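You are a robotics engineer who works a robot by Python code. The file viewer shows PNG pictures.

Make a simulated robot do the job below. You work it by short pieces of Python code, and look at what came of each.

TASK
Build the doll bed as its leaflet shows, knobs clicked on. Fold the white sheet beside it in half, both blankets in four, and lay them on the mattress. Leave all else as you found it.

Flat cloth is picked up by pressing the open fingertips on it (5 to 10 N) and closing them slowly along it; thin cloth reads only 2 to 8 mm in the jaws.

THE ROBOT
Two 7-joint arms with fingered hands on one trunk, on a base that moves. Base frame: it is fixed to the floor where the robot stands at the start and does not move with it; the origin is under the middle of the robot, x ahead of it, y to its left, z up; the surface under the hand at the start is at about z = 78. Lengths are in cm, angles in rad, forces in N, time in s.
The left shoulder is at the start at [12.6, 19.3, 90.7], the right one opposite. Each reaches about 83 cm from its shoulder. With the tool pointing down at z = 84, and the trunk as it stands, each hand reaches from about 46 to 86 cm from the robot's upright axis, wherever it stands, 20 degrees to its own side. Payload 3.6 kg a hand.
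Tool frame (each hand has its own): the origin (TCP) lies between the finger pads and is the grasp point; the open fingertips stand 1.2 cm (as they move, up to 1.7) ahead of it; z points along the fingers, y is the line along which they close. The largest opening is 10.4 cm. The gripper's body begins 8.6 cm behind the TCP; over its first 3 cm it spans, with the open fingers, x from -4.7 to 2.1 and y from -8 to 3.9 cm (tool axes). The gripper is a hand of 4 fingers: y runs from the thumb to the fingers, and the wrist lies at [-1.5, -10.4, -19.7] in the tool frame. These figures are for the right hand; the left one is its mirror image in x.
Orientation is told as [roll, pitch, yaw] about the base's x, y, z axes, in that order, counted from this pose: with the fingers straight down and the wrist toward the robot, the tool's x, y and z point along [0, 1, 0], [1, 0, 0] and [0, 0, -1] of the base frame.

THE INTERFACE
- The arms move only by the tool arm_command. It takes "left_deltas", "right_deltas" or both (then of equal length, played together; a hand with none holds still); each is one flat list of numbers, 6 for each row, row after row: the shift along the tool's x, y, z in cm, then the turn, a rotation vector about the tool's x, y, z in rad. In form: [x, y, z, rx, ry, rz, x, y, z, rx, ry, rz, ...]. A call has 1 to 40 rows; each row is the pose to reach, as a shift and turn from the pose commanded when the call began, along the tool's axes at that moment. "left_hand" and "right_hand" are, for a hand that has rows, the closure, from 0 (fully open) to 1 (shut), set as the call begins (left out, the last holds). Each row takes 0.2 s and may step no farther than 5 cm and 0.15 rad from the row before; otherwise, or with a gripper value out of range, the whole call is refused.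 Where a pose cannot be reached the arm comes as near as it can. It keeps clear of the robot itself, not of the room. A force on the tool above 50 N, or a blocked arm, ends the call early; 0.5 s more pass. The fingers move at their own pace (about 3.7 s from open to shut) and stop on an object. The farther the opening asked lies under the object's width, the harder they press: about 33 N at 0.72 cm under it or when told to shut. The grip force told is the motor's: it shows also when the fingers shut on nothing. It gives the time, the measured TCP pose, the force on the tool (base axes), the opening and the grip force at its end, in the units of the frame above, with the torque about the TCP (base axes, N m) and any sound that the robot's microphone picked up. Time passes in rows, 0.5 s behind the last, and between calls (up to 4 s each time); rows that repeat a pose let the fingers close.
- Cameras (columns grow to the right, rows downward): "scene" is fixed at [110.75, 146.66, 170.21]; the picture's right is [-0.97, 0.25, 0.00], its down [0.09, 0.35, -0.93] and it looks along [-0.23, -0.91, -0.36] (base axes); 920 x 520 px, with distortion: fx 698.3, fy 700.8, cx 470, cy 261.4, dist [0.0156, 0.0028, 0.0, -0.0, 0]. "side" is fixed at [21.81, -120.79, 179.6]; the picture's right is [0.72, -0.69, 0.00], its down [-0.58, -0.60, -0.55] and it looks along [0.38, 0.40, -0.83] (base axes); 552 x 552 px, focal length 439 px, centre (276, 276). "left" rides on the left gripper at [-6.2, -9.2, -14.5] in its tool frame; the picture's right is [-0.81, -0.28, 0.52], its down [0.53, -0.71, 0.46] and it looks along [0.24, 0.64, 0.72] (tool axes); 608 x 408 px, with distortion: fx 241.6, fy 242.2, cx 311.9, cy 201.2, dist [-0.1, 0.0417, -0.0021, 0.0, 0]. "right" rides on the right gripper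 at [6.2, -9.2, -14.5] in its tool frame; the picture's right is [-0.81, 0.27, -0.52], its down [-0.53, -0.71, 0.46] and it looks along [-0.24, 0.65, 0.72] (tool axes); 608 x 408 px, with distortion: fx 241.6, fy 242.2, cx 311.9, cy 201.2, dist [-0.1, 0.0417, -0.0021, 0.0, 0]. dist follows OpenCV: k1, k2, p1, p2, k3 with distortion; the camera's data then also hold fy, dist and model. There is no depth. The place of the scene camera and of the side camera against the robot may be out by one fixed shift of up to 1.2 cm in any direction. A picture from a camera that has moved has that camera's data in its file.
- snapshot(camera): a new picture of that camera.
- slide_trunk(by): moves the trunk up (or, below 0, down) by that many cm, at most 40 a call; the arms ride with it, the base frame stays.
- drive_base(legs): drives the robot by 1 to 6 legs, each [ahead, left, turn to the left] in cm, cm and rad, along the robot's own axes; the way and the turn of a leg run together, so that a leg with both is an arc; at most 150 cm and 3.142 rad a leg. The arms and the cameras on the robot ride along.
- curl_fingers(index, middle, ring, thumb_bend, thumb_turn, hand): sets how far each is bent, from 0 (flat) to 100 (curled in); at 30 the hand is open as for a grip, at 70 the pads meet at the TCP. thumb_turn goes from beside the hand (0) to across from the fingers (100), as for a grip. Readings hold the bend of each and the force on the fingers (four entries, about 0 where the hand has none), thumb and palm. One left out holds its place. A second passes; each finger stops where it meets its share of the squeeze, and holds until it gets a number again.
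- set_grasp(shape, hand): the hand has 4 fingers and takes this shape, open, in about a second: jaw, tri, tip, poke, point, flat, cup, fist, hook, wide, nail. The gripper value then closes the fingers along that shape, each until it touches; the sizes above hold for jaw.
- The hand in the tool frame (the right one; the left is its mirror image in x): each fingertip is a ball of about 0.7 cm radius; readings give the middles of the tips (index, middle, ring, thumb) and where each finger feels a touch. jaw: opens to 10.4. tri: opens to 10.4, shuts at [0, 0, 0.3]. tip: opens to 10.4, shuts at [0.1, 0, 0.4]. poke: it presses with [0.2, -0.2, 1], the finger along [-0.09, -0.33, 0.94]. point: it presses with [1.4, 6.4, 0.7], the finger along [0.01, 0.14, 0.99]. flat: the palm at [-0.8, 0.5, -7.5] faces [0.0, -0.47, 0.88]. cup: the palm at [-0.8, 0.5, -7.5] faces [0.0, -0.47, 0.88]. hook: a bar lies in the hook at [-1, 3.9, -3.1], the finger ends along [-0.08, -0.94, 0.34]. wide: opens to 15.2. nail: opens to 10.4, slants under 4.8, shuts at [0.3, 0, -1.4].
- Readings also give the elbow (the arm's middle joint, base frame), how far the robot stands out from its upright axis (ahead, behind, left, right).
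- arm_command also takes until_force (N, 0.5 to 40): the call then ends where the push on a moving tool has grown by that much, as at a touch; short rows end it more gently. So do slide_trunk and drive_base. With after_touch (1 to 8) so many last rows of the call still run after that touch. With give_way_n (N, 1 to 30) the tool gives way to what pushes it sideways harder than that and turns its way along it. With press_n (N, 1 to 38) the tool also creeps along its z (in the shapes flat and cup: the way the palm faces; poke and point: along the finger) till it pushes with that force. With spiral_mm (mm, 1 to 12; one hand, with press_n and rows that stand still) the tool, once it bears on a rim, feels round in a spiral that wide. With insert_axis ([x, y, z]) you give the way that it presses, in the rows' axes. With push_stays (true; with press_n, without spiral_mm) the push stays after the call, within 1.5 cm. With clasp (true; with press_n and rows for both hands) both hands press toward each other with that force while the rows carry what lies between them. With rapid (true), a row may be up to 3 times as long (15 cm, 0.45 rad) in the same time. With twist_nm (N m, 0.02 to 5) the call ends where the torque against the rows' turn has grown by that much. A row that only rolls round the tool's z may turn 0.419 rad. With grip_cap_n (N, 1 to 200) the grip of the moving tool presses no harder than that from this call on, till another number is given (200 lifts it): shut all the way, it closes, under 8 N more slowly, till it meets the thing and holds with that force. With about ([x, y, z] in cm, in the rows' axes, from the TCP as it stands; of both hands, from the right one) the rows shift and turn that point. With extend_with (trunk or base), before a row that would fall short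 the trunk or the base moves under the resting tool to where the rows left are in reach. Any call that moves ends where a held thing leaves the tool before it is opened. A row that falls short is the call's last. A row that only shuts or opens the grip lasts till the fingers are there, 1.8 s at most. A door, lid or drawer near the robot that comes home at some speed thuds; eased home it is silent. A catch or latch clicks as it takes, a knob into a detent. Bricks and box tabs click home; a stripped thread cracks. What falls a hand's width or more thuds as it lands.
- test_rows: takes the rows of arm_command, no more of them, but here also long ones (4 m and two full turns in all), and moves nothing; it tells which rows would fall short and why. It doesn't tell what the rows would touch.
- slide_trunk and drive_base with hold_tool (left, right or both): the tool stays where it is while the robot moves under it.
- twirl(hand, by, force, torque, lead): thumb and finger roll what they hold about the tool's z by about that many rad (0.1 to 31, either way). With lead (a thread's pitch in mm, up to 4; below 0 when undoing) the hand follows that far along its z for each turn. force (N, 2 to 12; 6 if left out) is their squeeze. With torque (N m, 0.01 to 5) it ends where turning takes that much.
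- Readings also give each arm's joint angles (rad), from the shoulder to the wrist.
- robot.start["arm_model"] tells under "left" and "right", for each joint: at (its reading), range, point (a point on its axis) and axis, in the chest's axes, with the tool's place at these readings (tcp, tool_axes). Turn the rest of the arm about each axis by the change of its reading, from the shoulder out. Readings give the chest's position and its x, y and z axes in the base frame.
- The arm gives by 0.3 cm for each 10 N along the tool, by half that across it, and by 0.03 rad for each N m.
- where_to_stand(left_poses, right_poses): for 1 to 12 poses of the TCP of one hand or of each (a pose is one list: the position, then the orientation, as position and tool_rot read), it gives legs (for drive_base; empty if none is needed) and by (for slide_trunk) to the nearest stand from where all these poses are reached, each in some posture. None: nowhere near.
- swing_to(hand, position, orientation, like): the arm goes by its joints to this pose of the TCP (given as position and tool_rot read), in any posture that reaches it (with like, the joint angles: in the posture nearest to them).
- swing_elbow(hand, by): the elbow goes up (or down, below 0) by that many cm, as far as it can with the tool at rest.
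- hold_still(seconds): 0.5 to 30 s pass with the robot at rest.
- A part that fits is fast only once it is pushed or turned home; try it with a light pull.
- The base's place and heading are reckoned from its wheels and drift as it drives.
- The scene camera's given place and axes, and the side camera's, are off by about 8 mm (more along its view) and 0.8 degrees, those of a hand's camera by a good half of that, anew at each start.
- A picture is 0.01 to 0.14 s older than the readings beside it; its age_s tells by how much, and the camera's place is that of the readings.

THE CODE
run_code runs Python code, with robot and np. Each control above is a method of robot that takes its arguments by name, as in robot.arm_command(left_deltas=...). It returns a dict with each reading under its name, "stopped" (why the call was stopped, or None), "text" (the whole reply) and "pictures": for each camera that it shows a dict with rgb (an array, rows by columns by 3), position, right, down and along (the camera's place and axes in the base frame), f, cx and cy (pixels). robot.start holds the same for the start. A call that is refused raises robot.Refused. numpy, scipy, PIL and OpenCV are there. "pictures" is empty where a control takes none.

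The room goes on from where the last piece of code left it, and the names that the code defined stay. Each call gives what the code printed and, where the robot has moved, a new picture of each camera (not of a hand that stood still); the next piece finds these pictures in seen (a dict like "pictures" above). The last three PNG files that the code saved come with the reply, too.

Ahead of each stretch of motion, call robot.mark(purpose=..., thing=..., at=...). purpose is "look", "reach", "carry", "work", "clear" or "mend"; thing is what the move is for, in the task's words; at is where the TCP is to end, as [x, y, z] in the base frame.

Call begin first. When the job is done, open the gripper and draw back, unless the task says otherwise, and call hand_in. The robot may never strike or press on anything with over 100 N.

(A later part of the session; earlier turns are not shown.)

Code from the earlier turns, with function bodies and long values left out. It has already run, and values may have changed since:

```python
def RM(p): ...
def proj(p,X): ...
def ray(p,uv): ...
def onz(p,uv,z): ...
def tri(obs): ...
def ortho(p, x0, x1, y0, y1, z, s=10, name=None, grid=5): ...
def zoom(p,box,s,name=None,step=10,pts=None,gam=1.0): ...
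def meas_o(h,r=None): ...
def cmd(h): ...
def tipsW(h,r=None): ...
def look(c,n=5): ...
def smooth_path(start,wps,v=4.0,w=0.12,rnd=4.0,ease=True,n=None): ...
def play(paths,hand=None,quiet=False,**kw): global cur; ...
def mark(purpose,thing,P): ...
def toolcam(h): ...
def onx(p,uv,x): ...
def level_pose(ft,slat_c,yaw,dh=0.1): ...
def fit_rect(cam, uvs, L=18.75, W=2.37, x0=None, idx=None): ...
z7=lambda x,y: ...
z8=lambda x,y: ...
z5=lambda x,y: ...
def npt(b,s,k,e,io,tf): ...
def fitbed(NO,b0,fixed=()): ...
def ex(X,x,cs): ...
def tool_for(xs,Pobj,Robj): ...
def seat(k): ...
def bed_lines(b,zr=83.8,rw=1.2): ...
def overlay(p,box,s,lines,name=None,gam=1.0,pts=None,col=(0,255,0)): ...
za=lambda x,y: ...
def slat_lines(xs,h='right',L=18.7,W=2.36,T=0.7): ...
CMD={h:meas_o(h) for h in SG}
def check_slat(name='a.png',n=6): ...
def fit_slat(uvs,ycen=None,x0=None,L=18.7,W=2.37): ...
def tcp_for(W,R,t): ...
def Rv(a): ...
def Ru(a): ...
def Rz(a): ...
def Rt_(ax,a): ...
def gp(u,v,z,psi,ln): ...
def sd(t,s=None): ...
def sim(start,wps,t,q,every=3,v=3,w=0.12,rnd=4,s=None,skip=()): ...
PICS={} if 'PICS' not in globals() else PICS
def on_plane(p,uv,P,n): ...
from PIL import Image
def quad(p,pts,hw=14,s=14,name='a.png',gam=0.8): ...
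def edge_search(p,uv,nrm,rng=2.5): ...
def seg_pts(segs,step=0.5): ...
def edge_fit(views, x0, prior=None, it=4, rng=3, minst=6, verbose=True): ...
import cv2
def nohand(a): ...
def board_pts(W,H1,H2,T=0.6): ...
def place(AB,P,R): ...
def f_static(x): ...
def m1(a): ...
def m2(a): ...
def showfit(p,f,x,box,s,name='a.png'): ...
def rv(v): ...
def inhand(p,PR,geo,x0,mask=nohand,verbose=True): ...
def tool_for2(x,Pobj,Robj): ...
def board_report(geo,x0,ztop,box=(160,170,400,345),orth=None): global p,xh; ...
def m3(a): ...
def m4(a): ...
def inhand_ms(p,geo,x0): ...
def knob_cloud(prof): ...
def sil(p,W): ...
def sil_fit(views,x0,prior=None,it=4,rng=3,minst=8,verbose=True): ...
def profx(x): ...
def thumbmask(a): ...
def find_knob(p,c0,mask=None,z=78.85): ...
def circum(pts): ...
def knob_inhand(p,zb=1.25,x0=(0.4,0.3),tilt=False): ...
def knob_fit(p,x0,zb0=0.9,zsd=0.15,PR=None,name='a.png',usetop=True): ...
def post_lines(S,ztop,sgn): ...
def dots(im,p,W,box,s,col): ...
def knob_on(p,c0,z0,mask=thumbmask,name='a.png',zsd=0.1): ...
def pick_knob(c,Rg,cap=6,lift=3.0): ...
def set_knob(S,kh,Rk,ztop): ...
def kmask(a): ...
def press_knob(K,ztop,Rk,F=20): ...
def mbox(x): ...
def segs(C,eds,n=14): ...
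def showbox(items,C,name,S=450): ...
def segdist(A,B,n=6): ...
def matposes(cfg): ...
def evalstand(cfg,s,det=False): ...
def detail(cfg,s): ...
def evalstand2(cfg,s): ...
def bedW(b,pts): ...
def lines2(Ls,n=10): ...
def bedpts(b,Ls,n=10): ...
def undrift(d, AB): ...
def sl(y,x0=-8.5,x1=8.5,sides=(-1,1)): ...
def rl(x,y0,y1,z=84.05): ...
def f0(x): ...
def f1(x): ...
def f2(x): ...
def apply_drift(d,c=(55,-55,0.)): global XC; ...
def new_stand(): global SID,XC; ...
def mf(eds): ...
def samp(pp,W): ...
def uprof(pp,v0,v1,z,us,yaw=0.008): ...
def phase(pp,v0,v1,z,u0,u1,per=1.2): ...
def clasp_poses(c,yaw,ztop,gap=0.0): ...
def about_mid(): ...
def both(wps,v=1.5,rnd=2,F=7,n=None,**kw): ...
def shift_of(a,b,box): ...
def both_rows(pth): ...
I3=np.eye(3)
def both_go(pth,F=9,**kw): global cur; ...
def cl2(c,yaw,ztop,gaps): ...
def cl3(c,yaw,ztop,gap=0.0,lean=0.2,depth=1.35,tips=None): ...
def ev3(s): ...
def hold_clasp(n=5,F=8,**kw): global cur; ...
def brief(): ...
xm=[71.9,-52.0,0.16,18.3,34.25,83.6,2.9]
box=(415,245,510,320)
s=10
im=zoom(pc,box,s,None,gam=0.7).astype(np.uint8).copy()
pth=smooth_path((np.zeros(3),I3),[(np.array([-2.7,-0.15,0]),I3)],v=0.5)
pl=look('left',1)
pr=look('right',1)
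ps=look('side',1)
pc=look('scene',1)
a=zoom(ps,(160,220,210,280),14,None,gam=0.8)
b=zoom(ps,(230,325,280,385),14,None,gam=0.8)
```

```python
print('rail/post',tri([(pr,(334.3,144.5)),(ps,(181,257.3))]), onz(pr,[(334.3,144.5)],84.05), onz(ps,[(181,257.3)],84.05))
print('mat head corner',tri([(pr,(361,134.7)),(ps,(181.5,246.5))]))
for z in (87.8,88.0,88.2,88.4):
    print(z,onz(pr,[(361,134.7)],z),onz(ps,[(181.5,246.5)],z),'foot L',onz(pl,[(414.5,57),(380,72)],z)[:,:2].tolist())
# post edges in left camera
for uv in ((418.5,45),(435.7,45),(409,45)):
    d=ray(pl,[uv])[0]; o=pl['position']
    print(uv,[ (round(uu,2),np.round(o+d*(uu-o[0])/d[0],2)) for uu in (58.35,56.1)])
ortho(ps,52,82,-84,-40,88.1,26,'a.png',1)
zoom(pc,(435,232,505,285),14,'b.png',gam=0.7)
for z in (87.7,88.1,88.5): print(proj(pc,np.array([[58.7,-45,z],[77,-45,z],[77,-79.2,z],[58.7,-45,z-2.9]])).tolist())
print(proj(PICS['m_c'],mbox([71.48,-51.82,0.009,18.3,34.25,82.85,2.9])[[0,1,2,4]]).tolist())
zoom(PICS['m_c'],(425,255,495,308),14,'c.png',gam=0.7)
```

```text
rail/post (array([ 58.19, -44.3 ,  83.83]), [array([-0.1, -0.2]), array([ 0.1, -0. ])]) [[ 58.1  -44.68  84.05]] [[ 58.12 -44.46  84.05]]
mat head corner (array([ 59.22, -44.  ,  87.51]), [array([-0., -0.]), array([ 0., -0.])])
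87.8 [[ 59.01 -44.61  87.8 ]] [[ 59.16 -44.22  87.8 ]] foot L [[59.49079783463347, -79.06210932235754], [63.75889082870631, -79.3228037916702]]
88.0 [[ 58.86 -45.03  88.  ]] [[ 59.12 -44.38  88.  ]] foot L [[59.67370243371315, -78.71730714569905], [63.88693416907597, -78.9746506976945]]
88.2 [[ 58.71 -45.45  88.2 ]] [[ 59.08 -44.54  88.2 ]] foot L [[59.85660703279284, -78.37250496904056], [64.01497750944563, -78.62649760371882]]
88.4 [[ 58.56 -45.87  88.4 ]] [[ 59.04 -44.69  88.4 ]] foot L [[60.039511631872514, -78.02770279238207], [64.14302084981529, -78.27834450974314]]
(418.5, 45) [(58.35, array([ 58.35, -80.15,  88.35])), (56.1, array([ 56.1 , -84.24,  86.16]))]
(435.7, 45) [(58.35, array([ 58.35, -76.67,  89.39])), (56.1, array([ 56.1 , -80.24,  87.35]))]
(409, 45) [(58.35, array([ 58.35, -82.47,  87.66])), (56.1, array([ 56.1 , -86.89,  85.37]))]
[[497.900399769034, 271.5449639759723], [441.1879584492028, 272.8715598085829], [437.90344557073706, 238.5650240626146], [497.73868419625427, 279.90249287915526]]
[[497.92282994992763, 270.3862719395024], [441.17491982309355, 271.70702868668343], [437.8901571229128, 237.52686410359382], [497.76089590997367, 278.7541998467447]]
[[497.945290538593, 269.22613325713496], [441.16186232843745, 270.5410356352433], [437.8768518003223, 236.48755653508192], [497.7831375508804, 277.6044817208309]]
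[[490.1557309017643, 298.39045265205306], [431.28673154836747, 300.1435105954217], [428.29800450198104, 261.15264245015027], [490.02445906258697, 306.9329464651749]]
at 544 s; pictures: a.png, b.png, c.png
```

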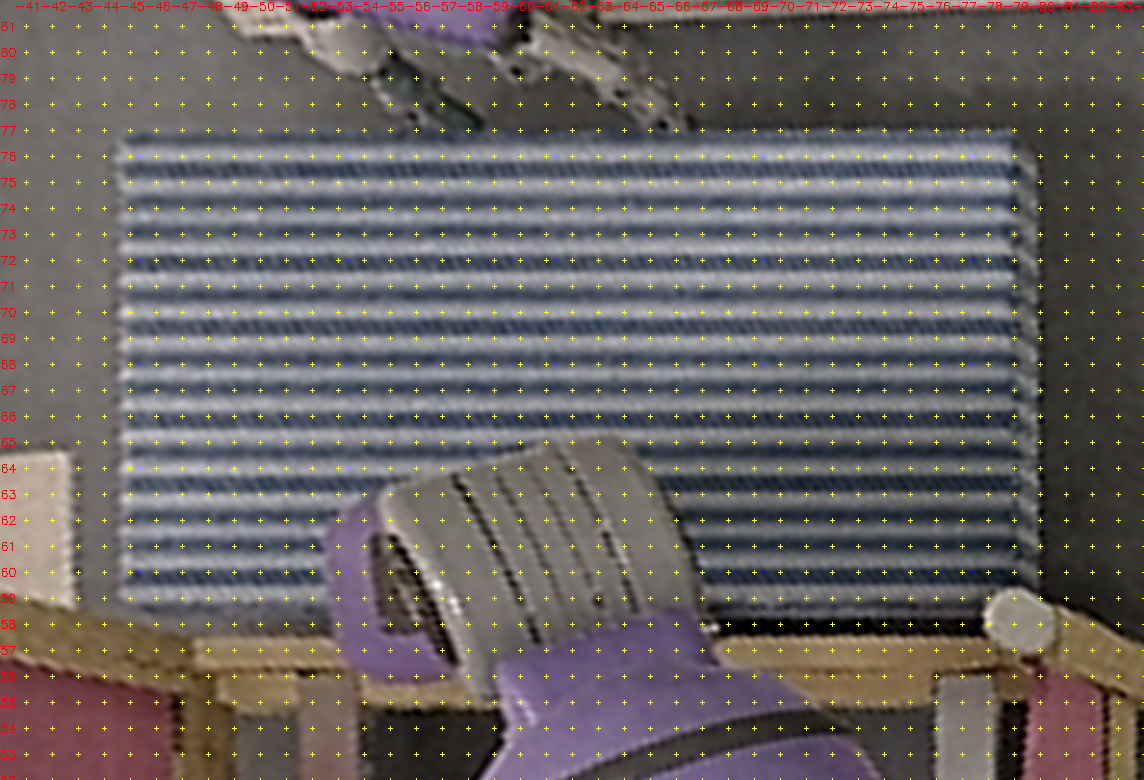

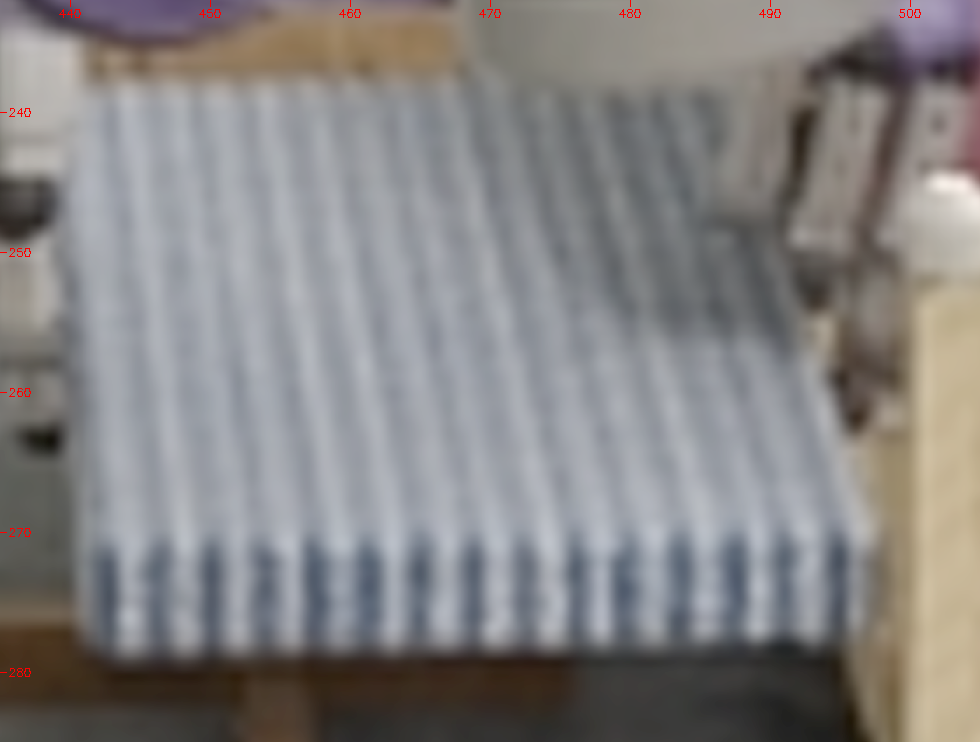

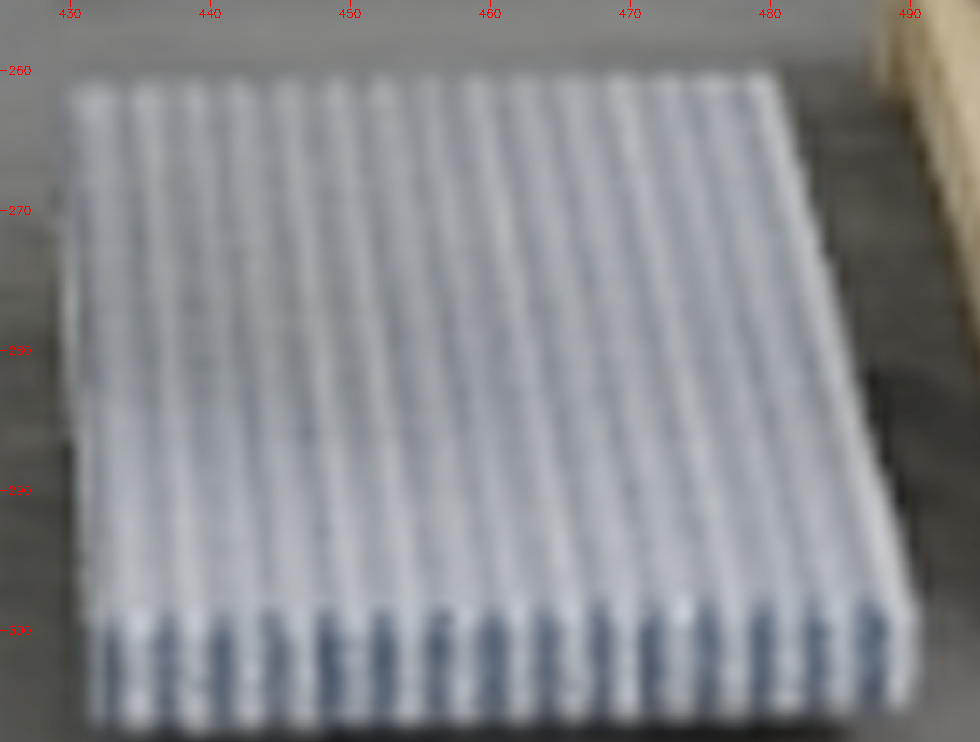

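```python
ps0=look('side',1); pc0=look('scene',1)
pth=smooth_path((np.zeros(3),I3),[(np.array([0,-0.42,0]),I3),(np.array([-3.2,-0.42,0]),I3)],v=0.35,rnd=0.2)
both_go(pth,F=8)
pl=look('left',1); pr=look('right',1); ps=look('side',1); pc=look('scene',1)
def bedshift(pa,pb): return [np.round(shift_of(pa['rgb'].astype(float),pb['rgb'].astype(float),bx),2) for bx in ((80,255,104,290),(160,395,190,430))]
print(bedshift(ps0,ps), shift_of(pc0['rgb'].astype(float),pc['rgb'].astype(float),(550,240,575,305)))
ortho(ps,46,78,-84,-40,88.0,26,'a.png',1)
```

```text
t 546.8 stopped: None | trunk 23.9
 left P [ 74.24 -61.8   87.35] rpy [-0.192 -0.005 -1.536] F [ 7.87  0.26 -0.6 ] Tq [-0.02 -0.01  0.  ] w 6.87 g 0.3 ff [4.1, 0.0, 0.0, 0.0, 3.9, 0.1]
   q [ 1.83  1.05 -1.48  1.47  1.93 -0.9  -0.49] elb [ 65.44 -25.9  110.8 ] camfore [1.3 9.4]
 right P [ 55.19 -62.4   87.11] rpy [-0.195 -0.002  1.604] F [-7.2  -0.65 -0.1 ] Tq [0.04 0.15 0.06] w 7.71 g 0.5 ff [4.0, 0.0, 0.0, 0.1, 3.9, 0.1]
   q [ 1.72  0.25 -1.35  1.56  1.73 -1.25 -1.23] elb [ 26.68 -84.32 104.5 ] camfore [6.  7.3]
  > left_touch: [[-0.37, 3.96, 0.43], -, -, [-0.24, -4.11, 0.43]]
  > right_touch: [[-0.28, 4.55, 1.03], -, -, [-0.01, -4.65, 0.84]]
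  > left joints allow a turn about the tool's z of: [1.222, -3.316]
  > right joints allow a turn about the tool's z of: [2.793, -2.269]
  > stops so far: 1
left [43.0, 94.0, 96.0, 44.0, 100.0] [[74.45772752995812, -65.97485026139401, 86.95944810156223], [74.46222464395966, -57.67916025568689, 87.0235348020281]]
right [42.0, 94.0, 96.0, 41.0, 97.0] [[54.96119685488076, -58.104155014806956, 86.54220928715489], [54.90146866561403, -66.85131501417285, 86.65893327312176]]
[array([0.03, 0.06], dtype=float32), array([-0.12,  0.12], dtype=float32)] [-0.02  0.01]
at 547 s; pictures: scene, right, left, side, a.png
```

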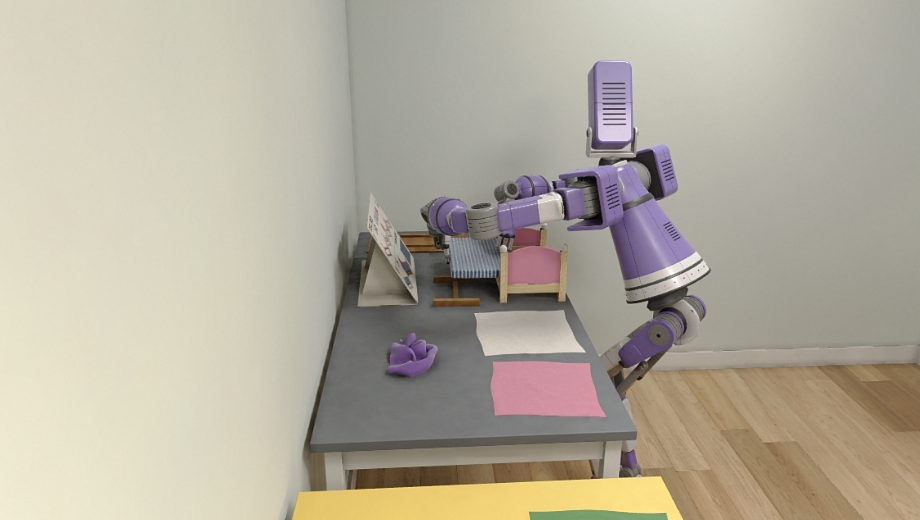

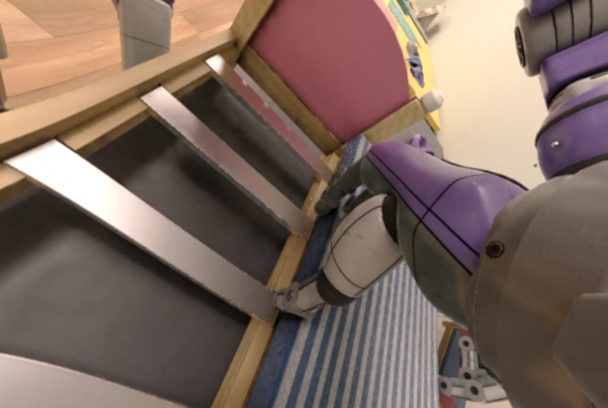

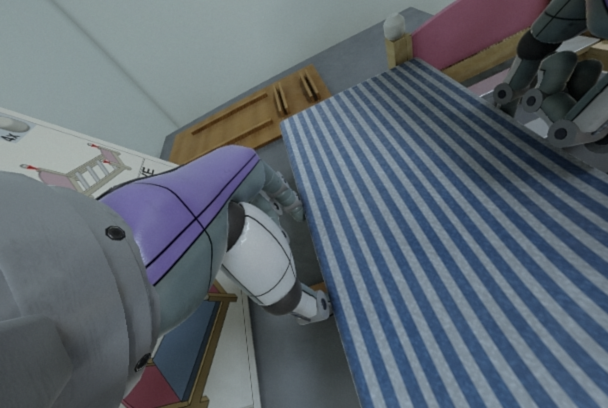

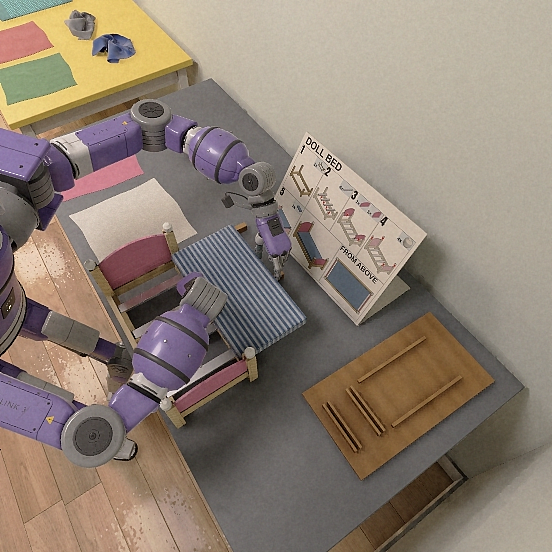

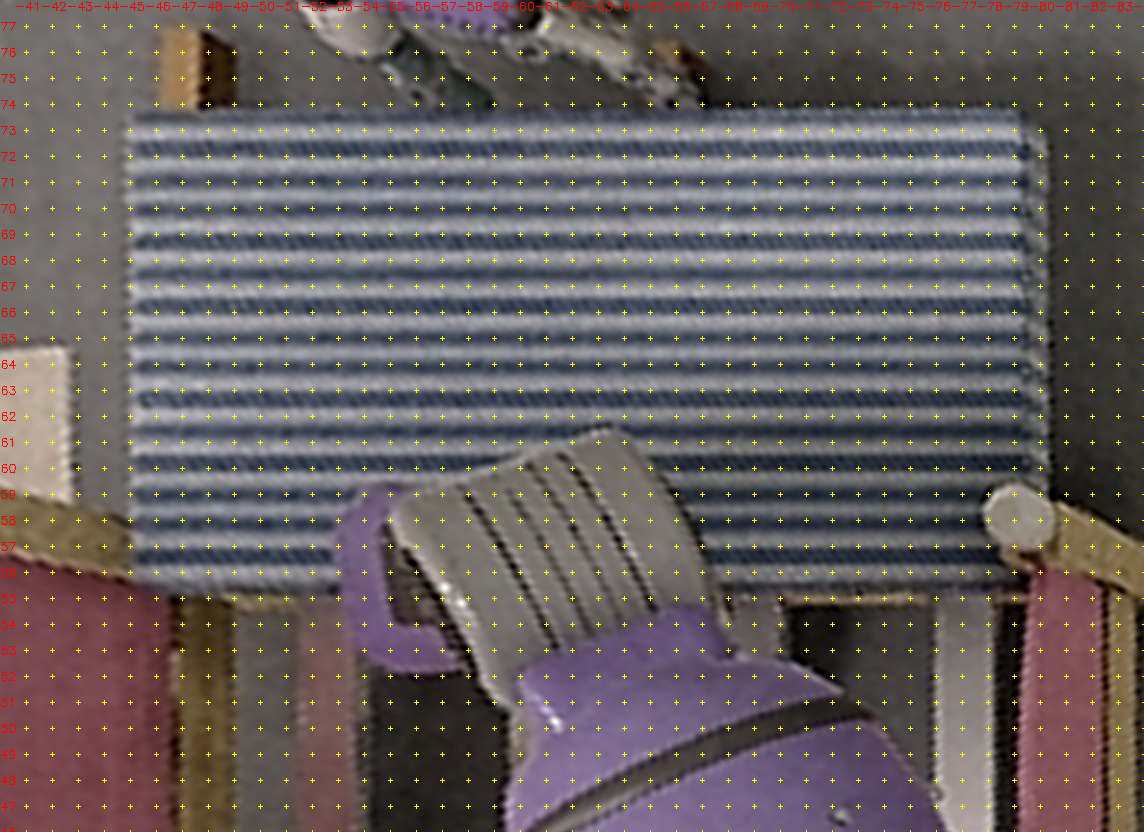

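```python
pth=smooth_path((np.zeros(3),I3),[(np.array([-15.9,-0.05,-0.2]),Rz(0.005))],v=0.55); print(len(pth))
both_go(pth,F=8)
pl=look('left',1); pr=look('right',1); ps=look('side',1); pc=look('scene',1)
print(bedshift(ps0,ps), shift_of(pc0['rgb'].astype(float),pc['rgb'].astype(float),(550,240,575,305)))
ortho(ps,32,64,-84,-40,87.8,26,'a.png',1)
Image.fromarray(np.hstack([ortho(pr,33,45,-72,-40,84.05,30,None,1),ortho(pr,33,45,-72,-40,84.9,30,None,1)]).astype(np.uint8)).save('b.png')
Image.fromarray(np.vstack([ortho(pl,50,62,-84,-50,87.8,30,None,1),ortho(pl,50,62,-84,-50,84.05,30,None,1)]).astype(np.uint8)).save('c.png')
print(pr['position'],pl['position'])
```

```text
36
t 554.3 stopped: None | trunk 23.9
 left P [ 58.35 -61.78  87.17] rpy [-0.196 -0.004 -1.534] F [ 7.72  0.54 -0.6 ] Tq [-0.04 -0.02  0.  ] w 6.90 g 0.8 ff [3.6, 0.0, 0.0, 0.0, 4.1, 0.0]
   q [ 1.81  1.16 -1.55  2.11  1.42 -0.76  0.22] elb [ 64.47 -22.51 110.9 ] camfore [-3.3  8.9]
 right P [ 39.29 -62.31  86.85] rpy [-0.195 -0.002  1.604] F [-7.51 -0.6  -0.4 ] Tq [0.   0.11 0.  ] w 7.71 g 0.8 ff [3.7, 0.1, 0.1, 0.0, 4.1, 0.0]
   q [ 1.59  0.68 -1.35  2.21  1.63 -1.18 -1.01] elb [ 13.75 -89.43 103.3 ] camfore [5.2 7.9]
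  > left_touch: [[-0.43, 3.97, 0.47], -, -, [-0.07, -4.08, 0.45]]
  > right_touch: [[-0.24, 4.6, 0.94], -, -, [0.03, -4.68, 0.79]]
  > left joints allow a turn about the tool's z of: [3.316, -2.443]
  > right joints allow a turn about the tool's z of: [0.873, -3.491]
  > stops so far: 1
left [43.0, 94.0, 96.0, 44.0, 100.0] [[58.57193796887449, -65.95453416864844, 86.77497829564683], [58.56026590782899, -57.65890910597726, 86.84617227413243]]
right [42.0, 94.0, 96.0, 41.0, 97.0] [[39.06698851107219, -58.01392683957074, 86.28220928715488], [39.00726032180546, -66.76108683893665, 86.39893327312176]]
[array([0.05, 0.06], dtype=float32), array([-0.17,  0.36], dtype=float32)] [0.1  0.39]
[ 30.28 -72.02 100.39] [ 54.66 -52.7  103.22]
at 554 s; pictures: scene, right, left, side, a.png, b.png, c.png
```

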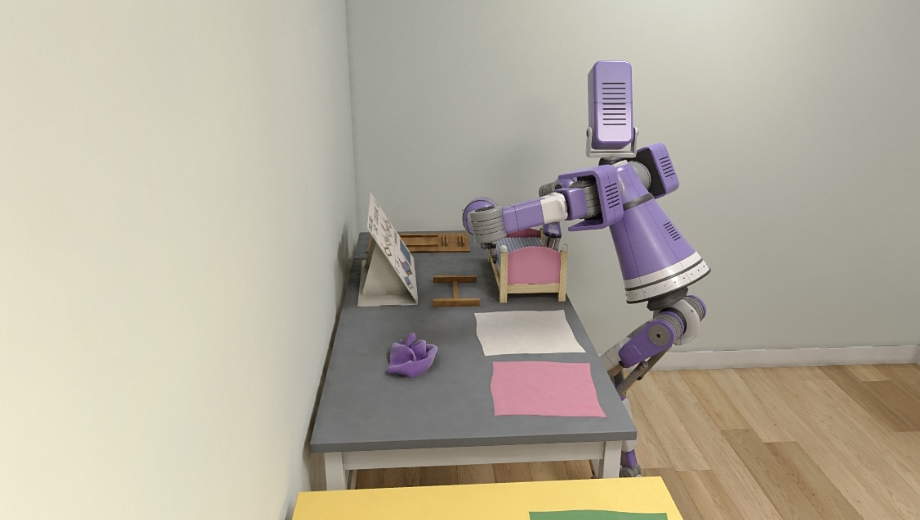

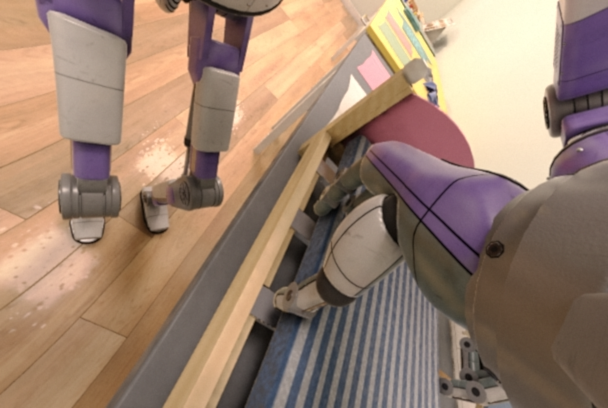

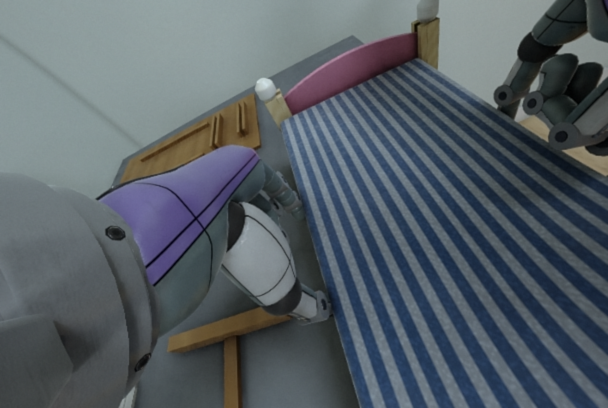

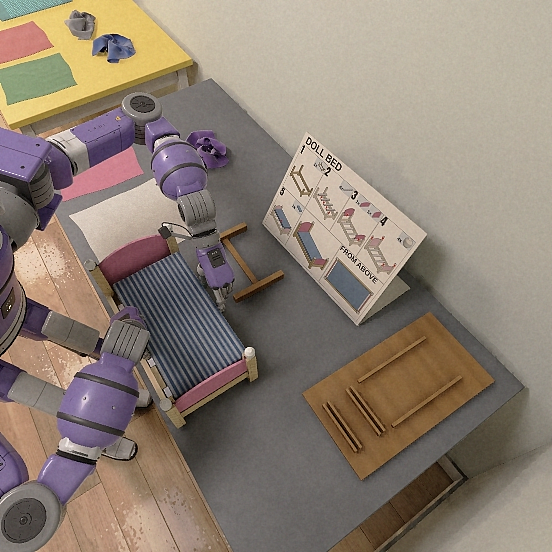

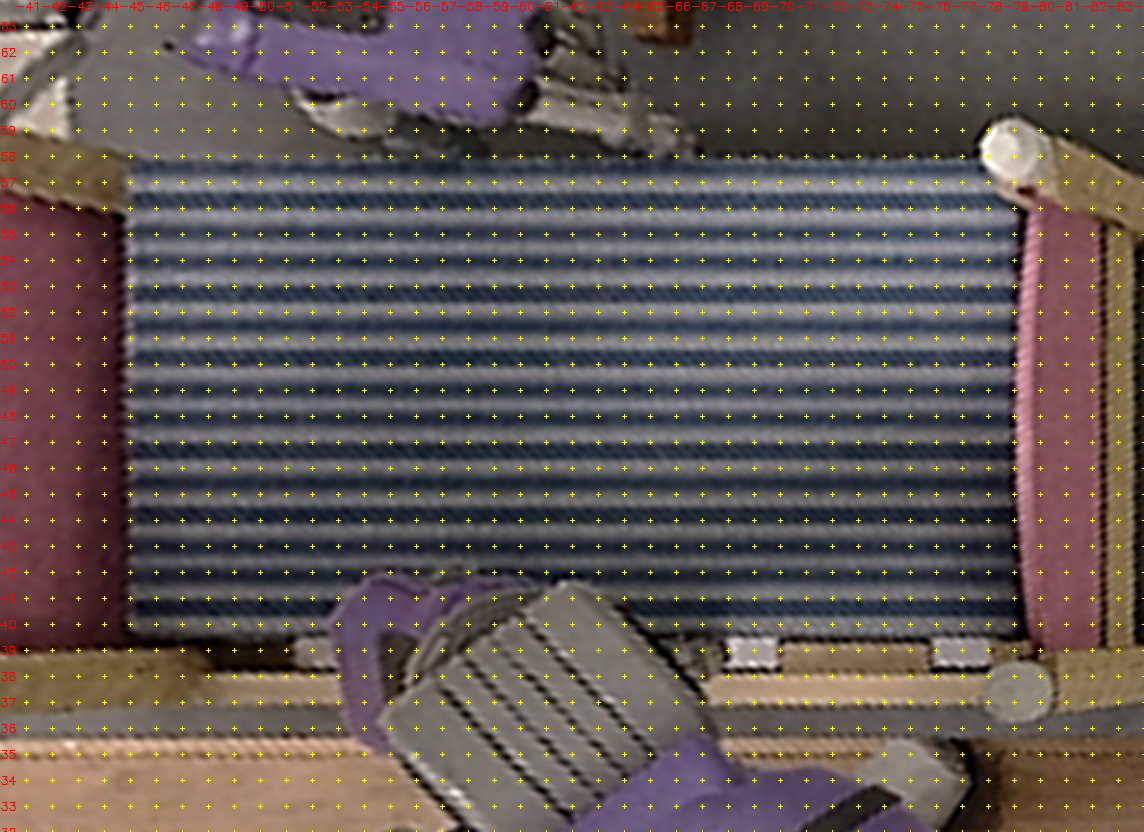

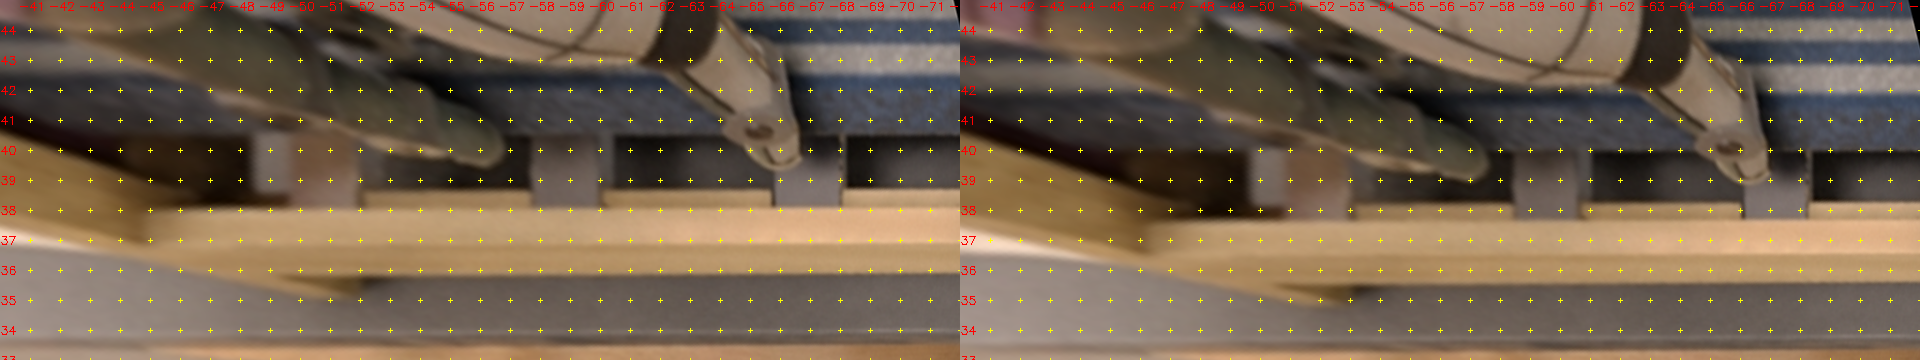

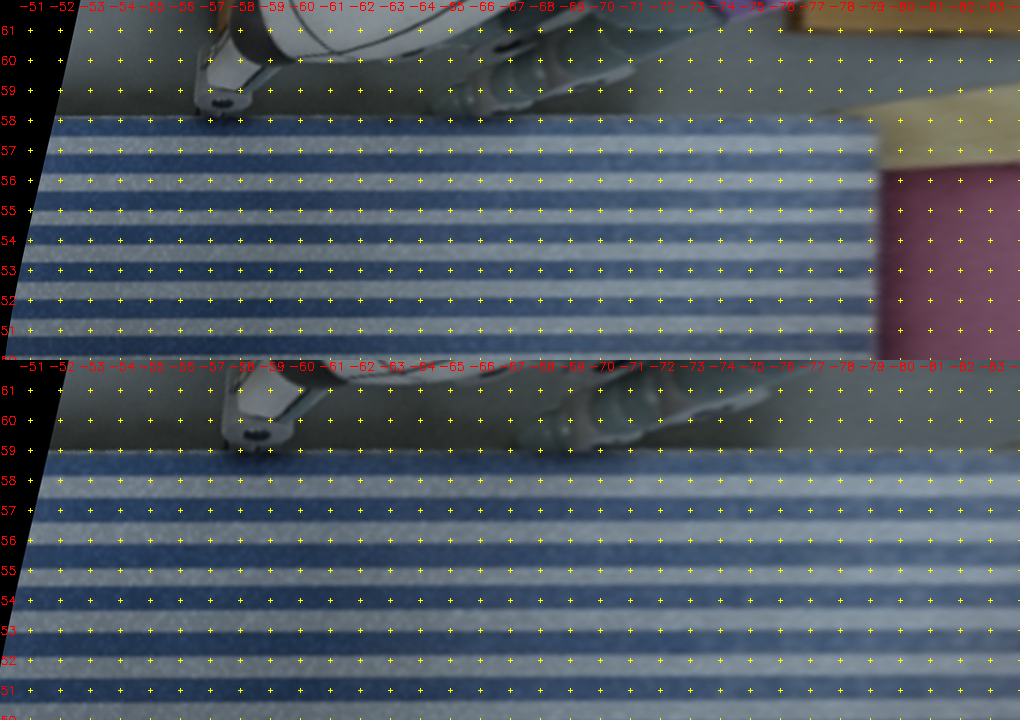

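```python
pth=smooth_path((np.zeros(3),I3),[(np.array([-1.25,-0.05,-0.2]),Rz(0.005)),(np.array([-1.25,-0.05,-1.5]),Rz(0.005))],v=0.25,rnd=0.2)
both_go(pth,F=7)
pr=look('right',1); ps=look('side',1); pc=look('scene',1)
print(bedshift(ps0,ps))
ortho(pr,33,45,-72,-40,84.05,40,'b.png',1); ortho(ps,32,64,-84,-40,86.2,26,'a.png',1)
```

```text
t 557.6 stopped: None | trunk 23.9
 left P [ 57.07 -61.74  85.74] rpy [-0.194 -0.004 -1.525] F [ 7.2   0.65 -0.7 ] Tq [-0.09 -0.06  0.  ] w 6.90 g 0.5 ff [3.4, 0.0, 0.0, 0.1, 4.1, 0.0]
   q [ 1.77  1.15 -1.56  2.14  1.32 -0.73  0.29] elb [ 64.4  -22.73 110.2 ] camfore [-3.8  8.7]
 right P [ 37.98 -62.43  85.3 ] rpy [-0.194 -0.002  1.604] F [-7.61 -0.62  0.  ] Tq [0.03 0.06 0.05] w 7.71 g 0.5 ff [4.2, 0.1, 0.0, 0.0, 3.6, 0.0]
   q [ 1.55  0.72 -1.36  2.24  1.59 -1.16 -1.04] elb [ 12.32 -89.37 102.7 ] camfore [5.1 8. ]
  > left_touch: [[-0.39, 4.13, 0.46], -, -, [-0.23, -4.1, 0.46]]
  > right_touch: [[-0.3, 4.6, 0.97], -, -, [0.02, -4.48, 0.75]]
  > left joints allow a turn about the tool's z of: [3.316, -2.443]
  > right joints allow a turn about the tool's z of: [0.873, -3.491]
  > stops so far: 1
left [43.0, 94.0, 96.0, 44.0, 100.0] [[57.336197054862474, -65.91265591762125, 85.34512147088114], [57.24965666083589, -57.617479152352075, 85.4169072155667]]
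right [42.0, 94.0, 96.0, 41.0, 98.0] [[37.75793162291657, -58.13217416011621, 84.73228940264025], [37.69833776243024, -66.87933036313241, 84.84936600930223]]
[array([0.03, 0.02], dtype=float32), array([-0.34,  0.5 ], dtype=float32)]
at 558 s; pictures: scene, right, left, side, b.png, a.png
```

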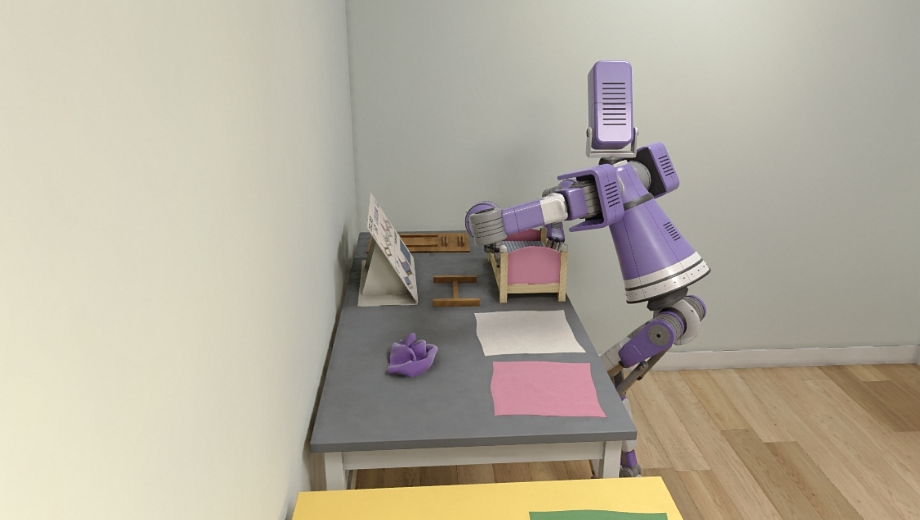

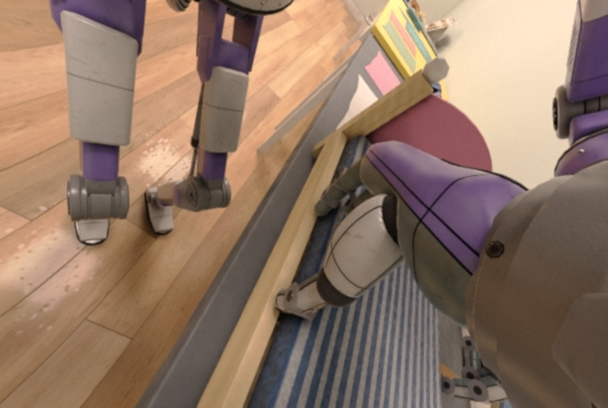

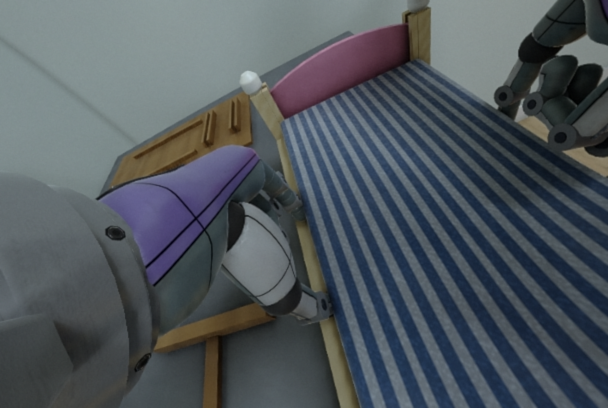

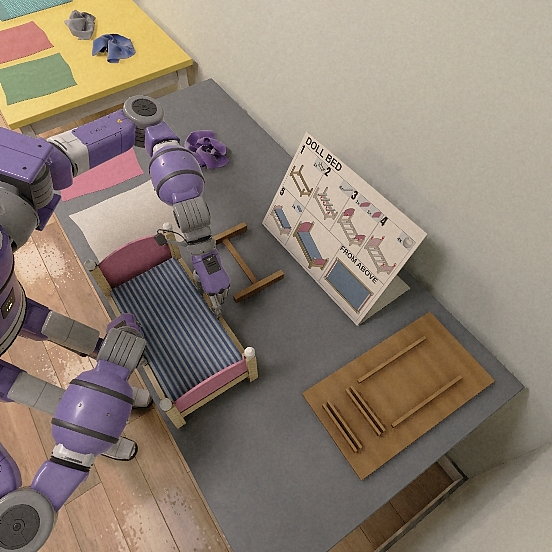

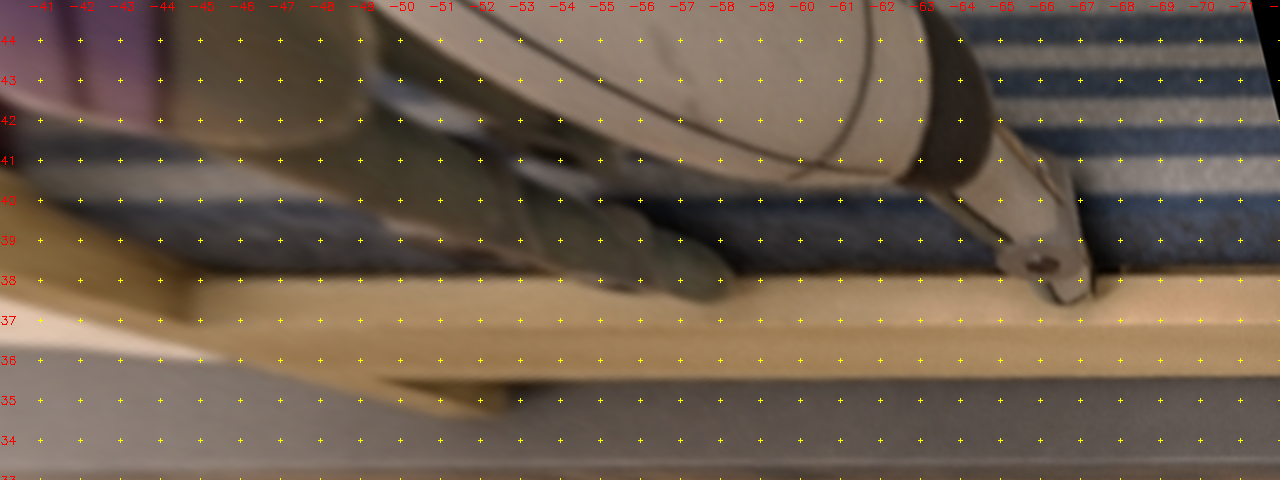

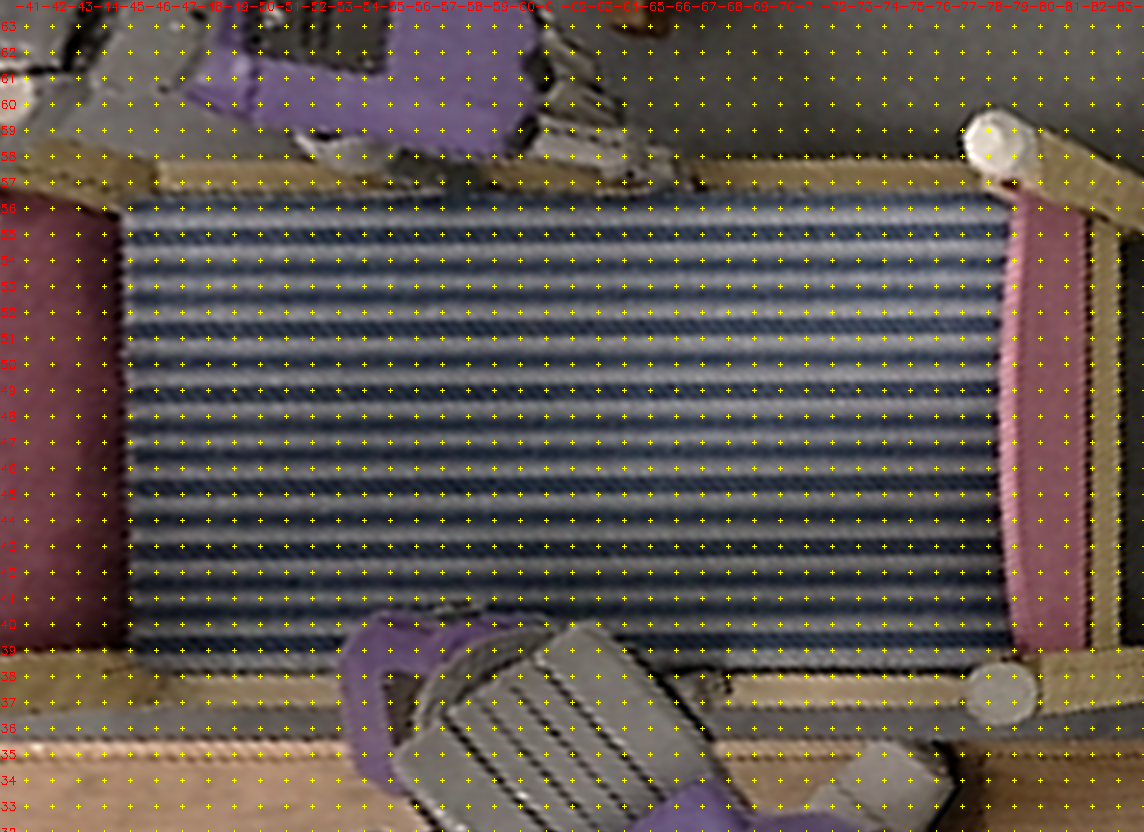

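```python
mark('clear','mattress',(36.5,-62.4,92))
for h in ('left','right'): CMD[h]=meas_o(h)
pp={}
for h,sg in (('left',1),('right',-1)):
    P,R=cmd(h); pp[h]=[(P+[sg*a,0,z],R) for a,z in ((0.15,-0.05),(0.3,-0.05),(0.55,0),(0.9,0.1),(1.3,0.5),(1.5,1.6),(1.6,3.3),(1.6,5),(1.6,6))]
r=play(pp)
if r['stopped']:
    r=play({h:smooth_path(cmd(h),[(pp[h][4][0],pp[h][4][1]),pp[h][-1]],v=1.2,rnd=0.5,n=7) for h in pp})
pr=look('right',3); ps=look('side',3); pc=look('scene',3); pl=look('left',3)
print(bedshift(ps0,ps))
ortho(pr,33,52,-72,-40,84.05,36,'b.png',1); ortho(ps,32,64,-84,-40,85.8,26,'a.png',1); ortho(pl,36,62,-84,-50,85.8,30,'c.png',1)
```

```text
t 559.0 stopped: stopped in row 6 (right hand): the held thing left the tool; the commanded pose is now the measured one | trunk 23.9
 left P [ 58.14 -61.79  86.53] rpy [-0.202 -0.004 -1.527] F [-0.23  0.16 -0.5 ] Tq [-0.06 -0.01  0.01] w 8.07 g 0.0 ff [0.1, 0.0, 0.0, 0.0, 0.0, 0.0]
   q [ 1.78  1.16 -1.54  2.11  1.4  -0.74  0.23] elb [ 64.49 -22.61 110.5 ] camfore [-3.4  8.8]
 right P [ 36.86 -62.46  86.23] rpy [-0.201 -0.002  1.611] F [ 0.17 -0.38  0.4 ] Tq [0.05 0.03 0.02] w 8.22 g 0.0 ff [0.0, 0.0, 0.0, 0.0, 0.1, 0.0]
   q [ 1.56  0.76 -1.35  2.29  1.6  -1.17 -1.03] elb [ 11.36 -89.73 103.2 ] camfore [5.1 7.9]
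  > left joints allow a turn about the tool's z of: [3.142, -2.443]
  > right joints allow a turn about the tool's z of: [0.698, -3.316]
  > stops so far: 1
  > stopped in row 6 (right hand): the held thing left the tool; the commanded pose is now the measured one
t 560.9 stopped: None | trunk 23.9
 left P [ 58.66 -61.73  91.73] rpy [-0.192 -0.004 -1.527] F [-0.54  0.21 -0.3 ] Tq [-0.05 -0.04  0.05] w 8.10 g 0.1 ff [0.1, 0.0, 0.0, 0.1, 0.0, 0.0]
   q [ 1.87  1.18 -1.46  2.14  1.5  -0.86  0.22] elb [ 64.5 -22.1 112.1] camfore [-3.  9.]
 right P [ 36.35 -62.45  91.33] rpy [-0.192 -0.002  1.602] F [ 0.5  -0.52  0.4 ] Tq [0.07 0.07 0.04] w 8.22 g 0.0 ff [0.0, 0.1, 0.0, 0.0, 0.1, 0.0]
   q [ 1.65  0.76 -1.26  2.35  1.72 -1.23 -0.93] elb [ 11.99 -90.44 105.4 ] camfore [5.4 7.8]
  > left joints allow a turn about the tool's z of: [3.316, -2.618]
  > right joints allow a turn about the tool's z of: [0.349, -2.967]
  > stops so far: 1
[array([0.05, 0.02], dtype=float32), array([-0.16,  0.39], dtype=float32)]
at 561 s; pictures: scene, right, left, side, b.png, a.png, c.png
```

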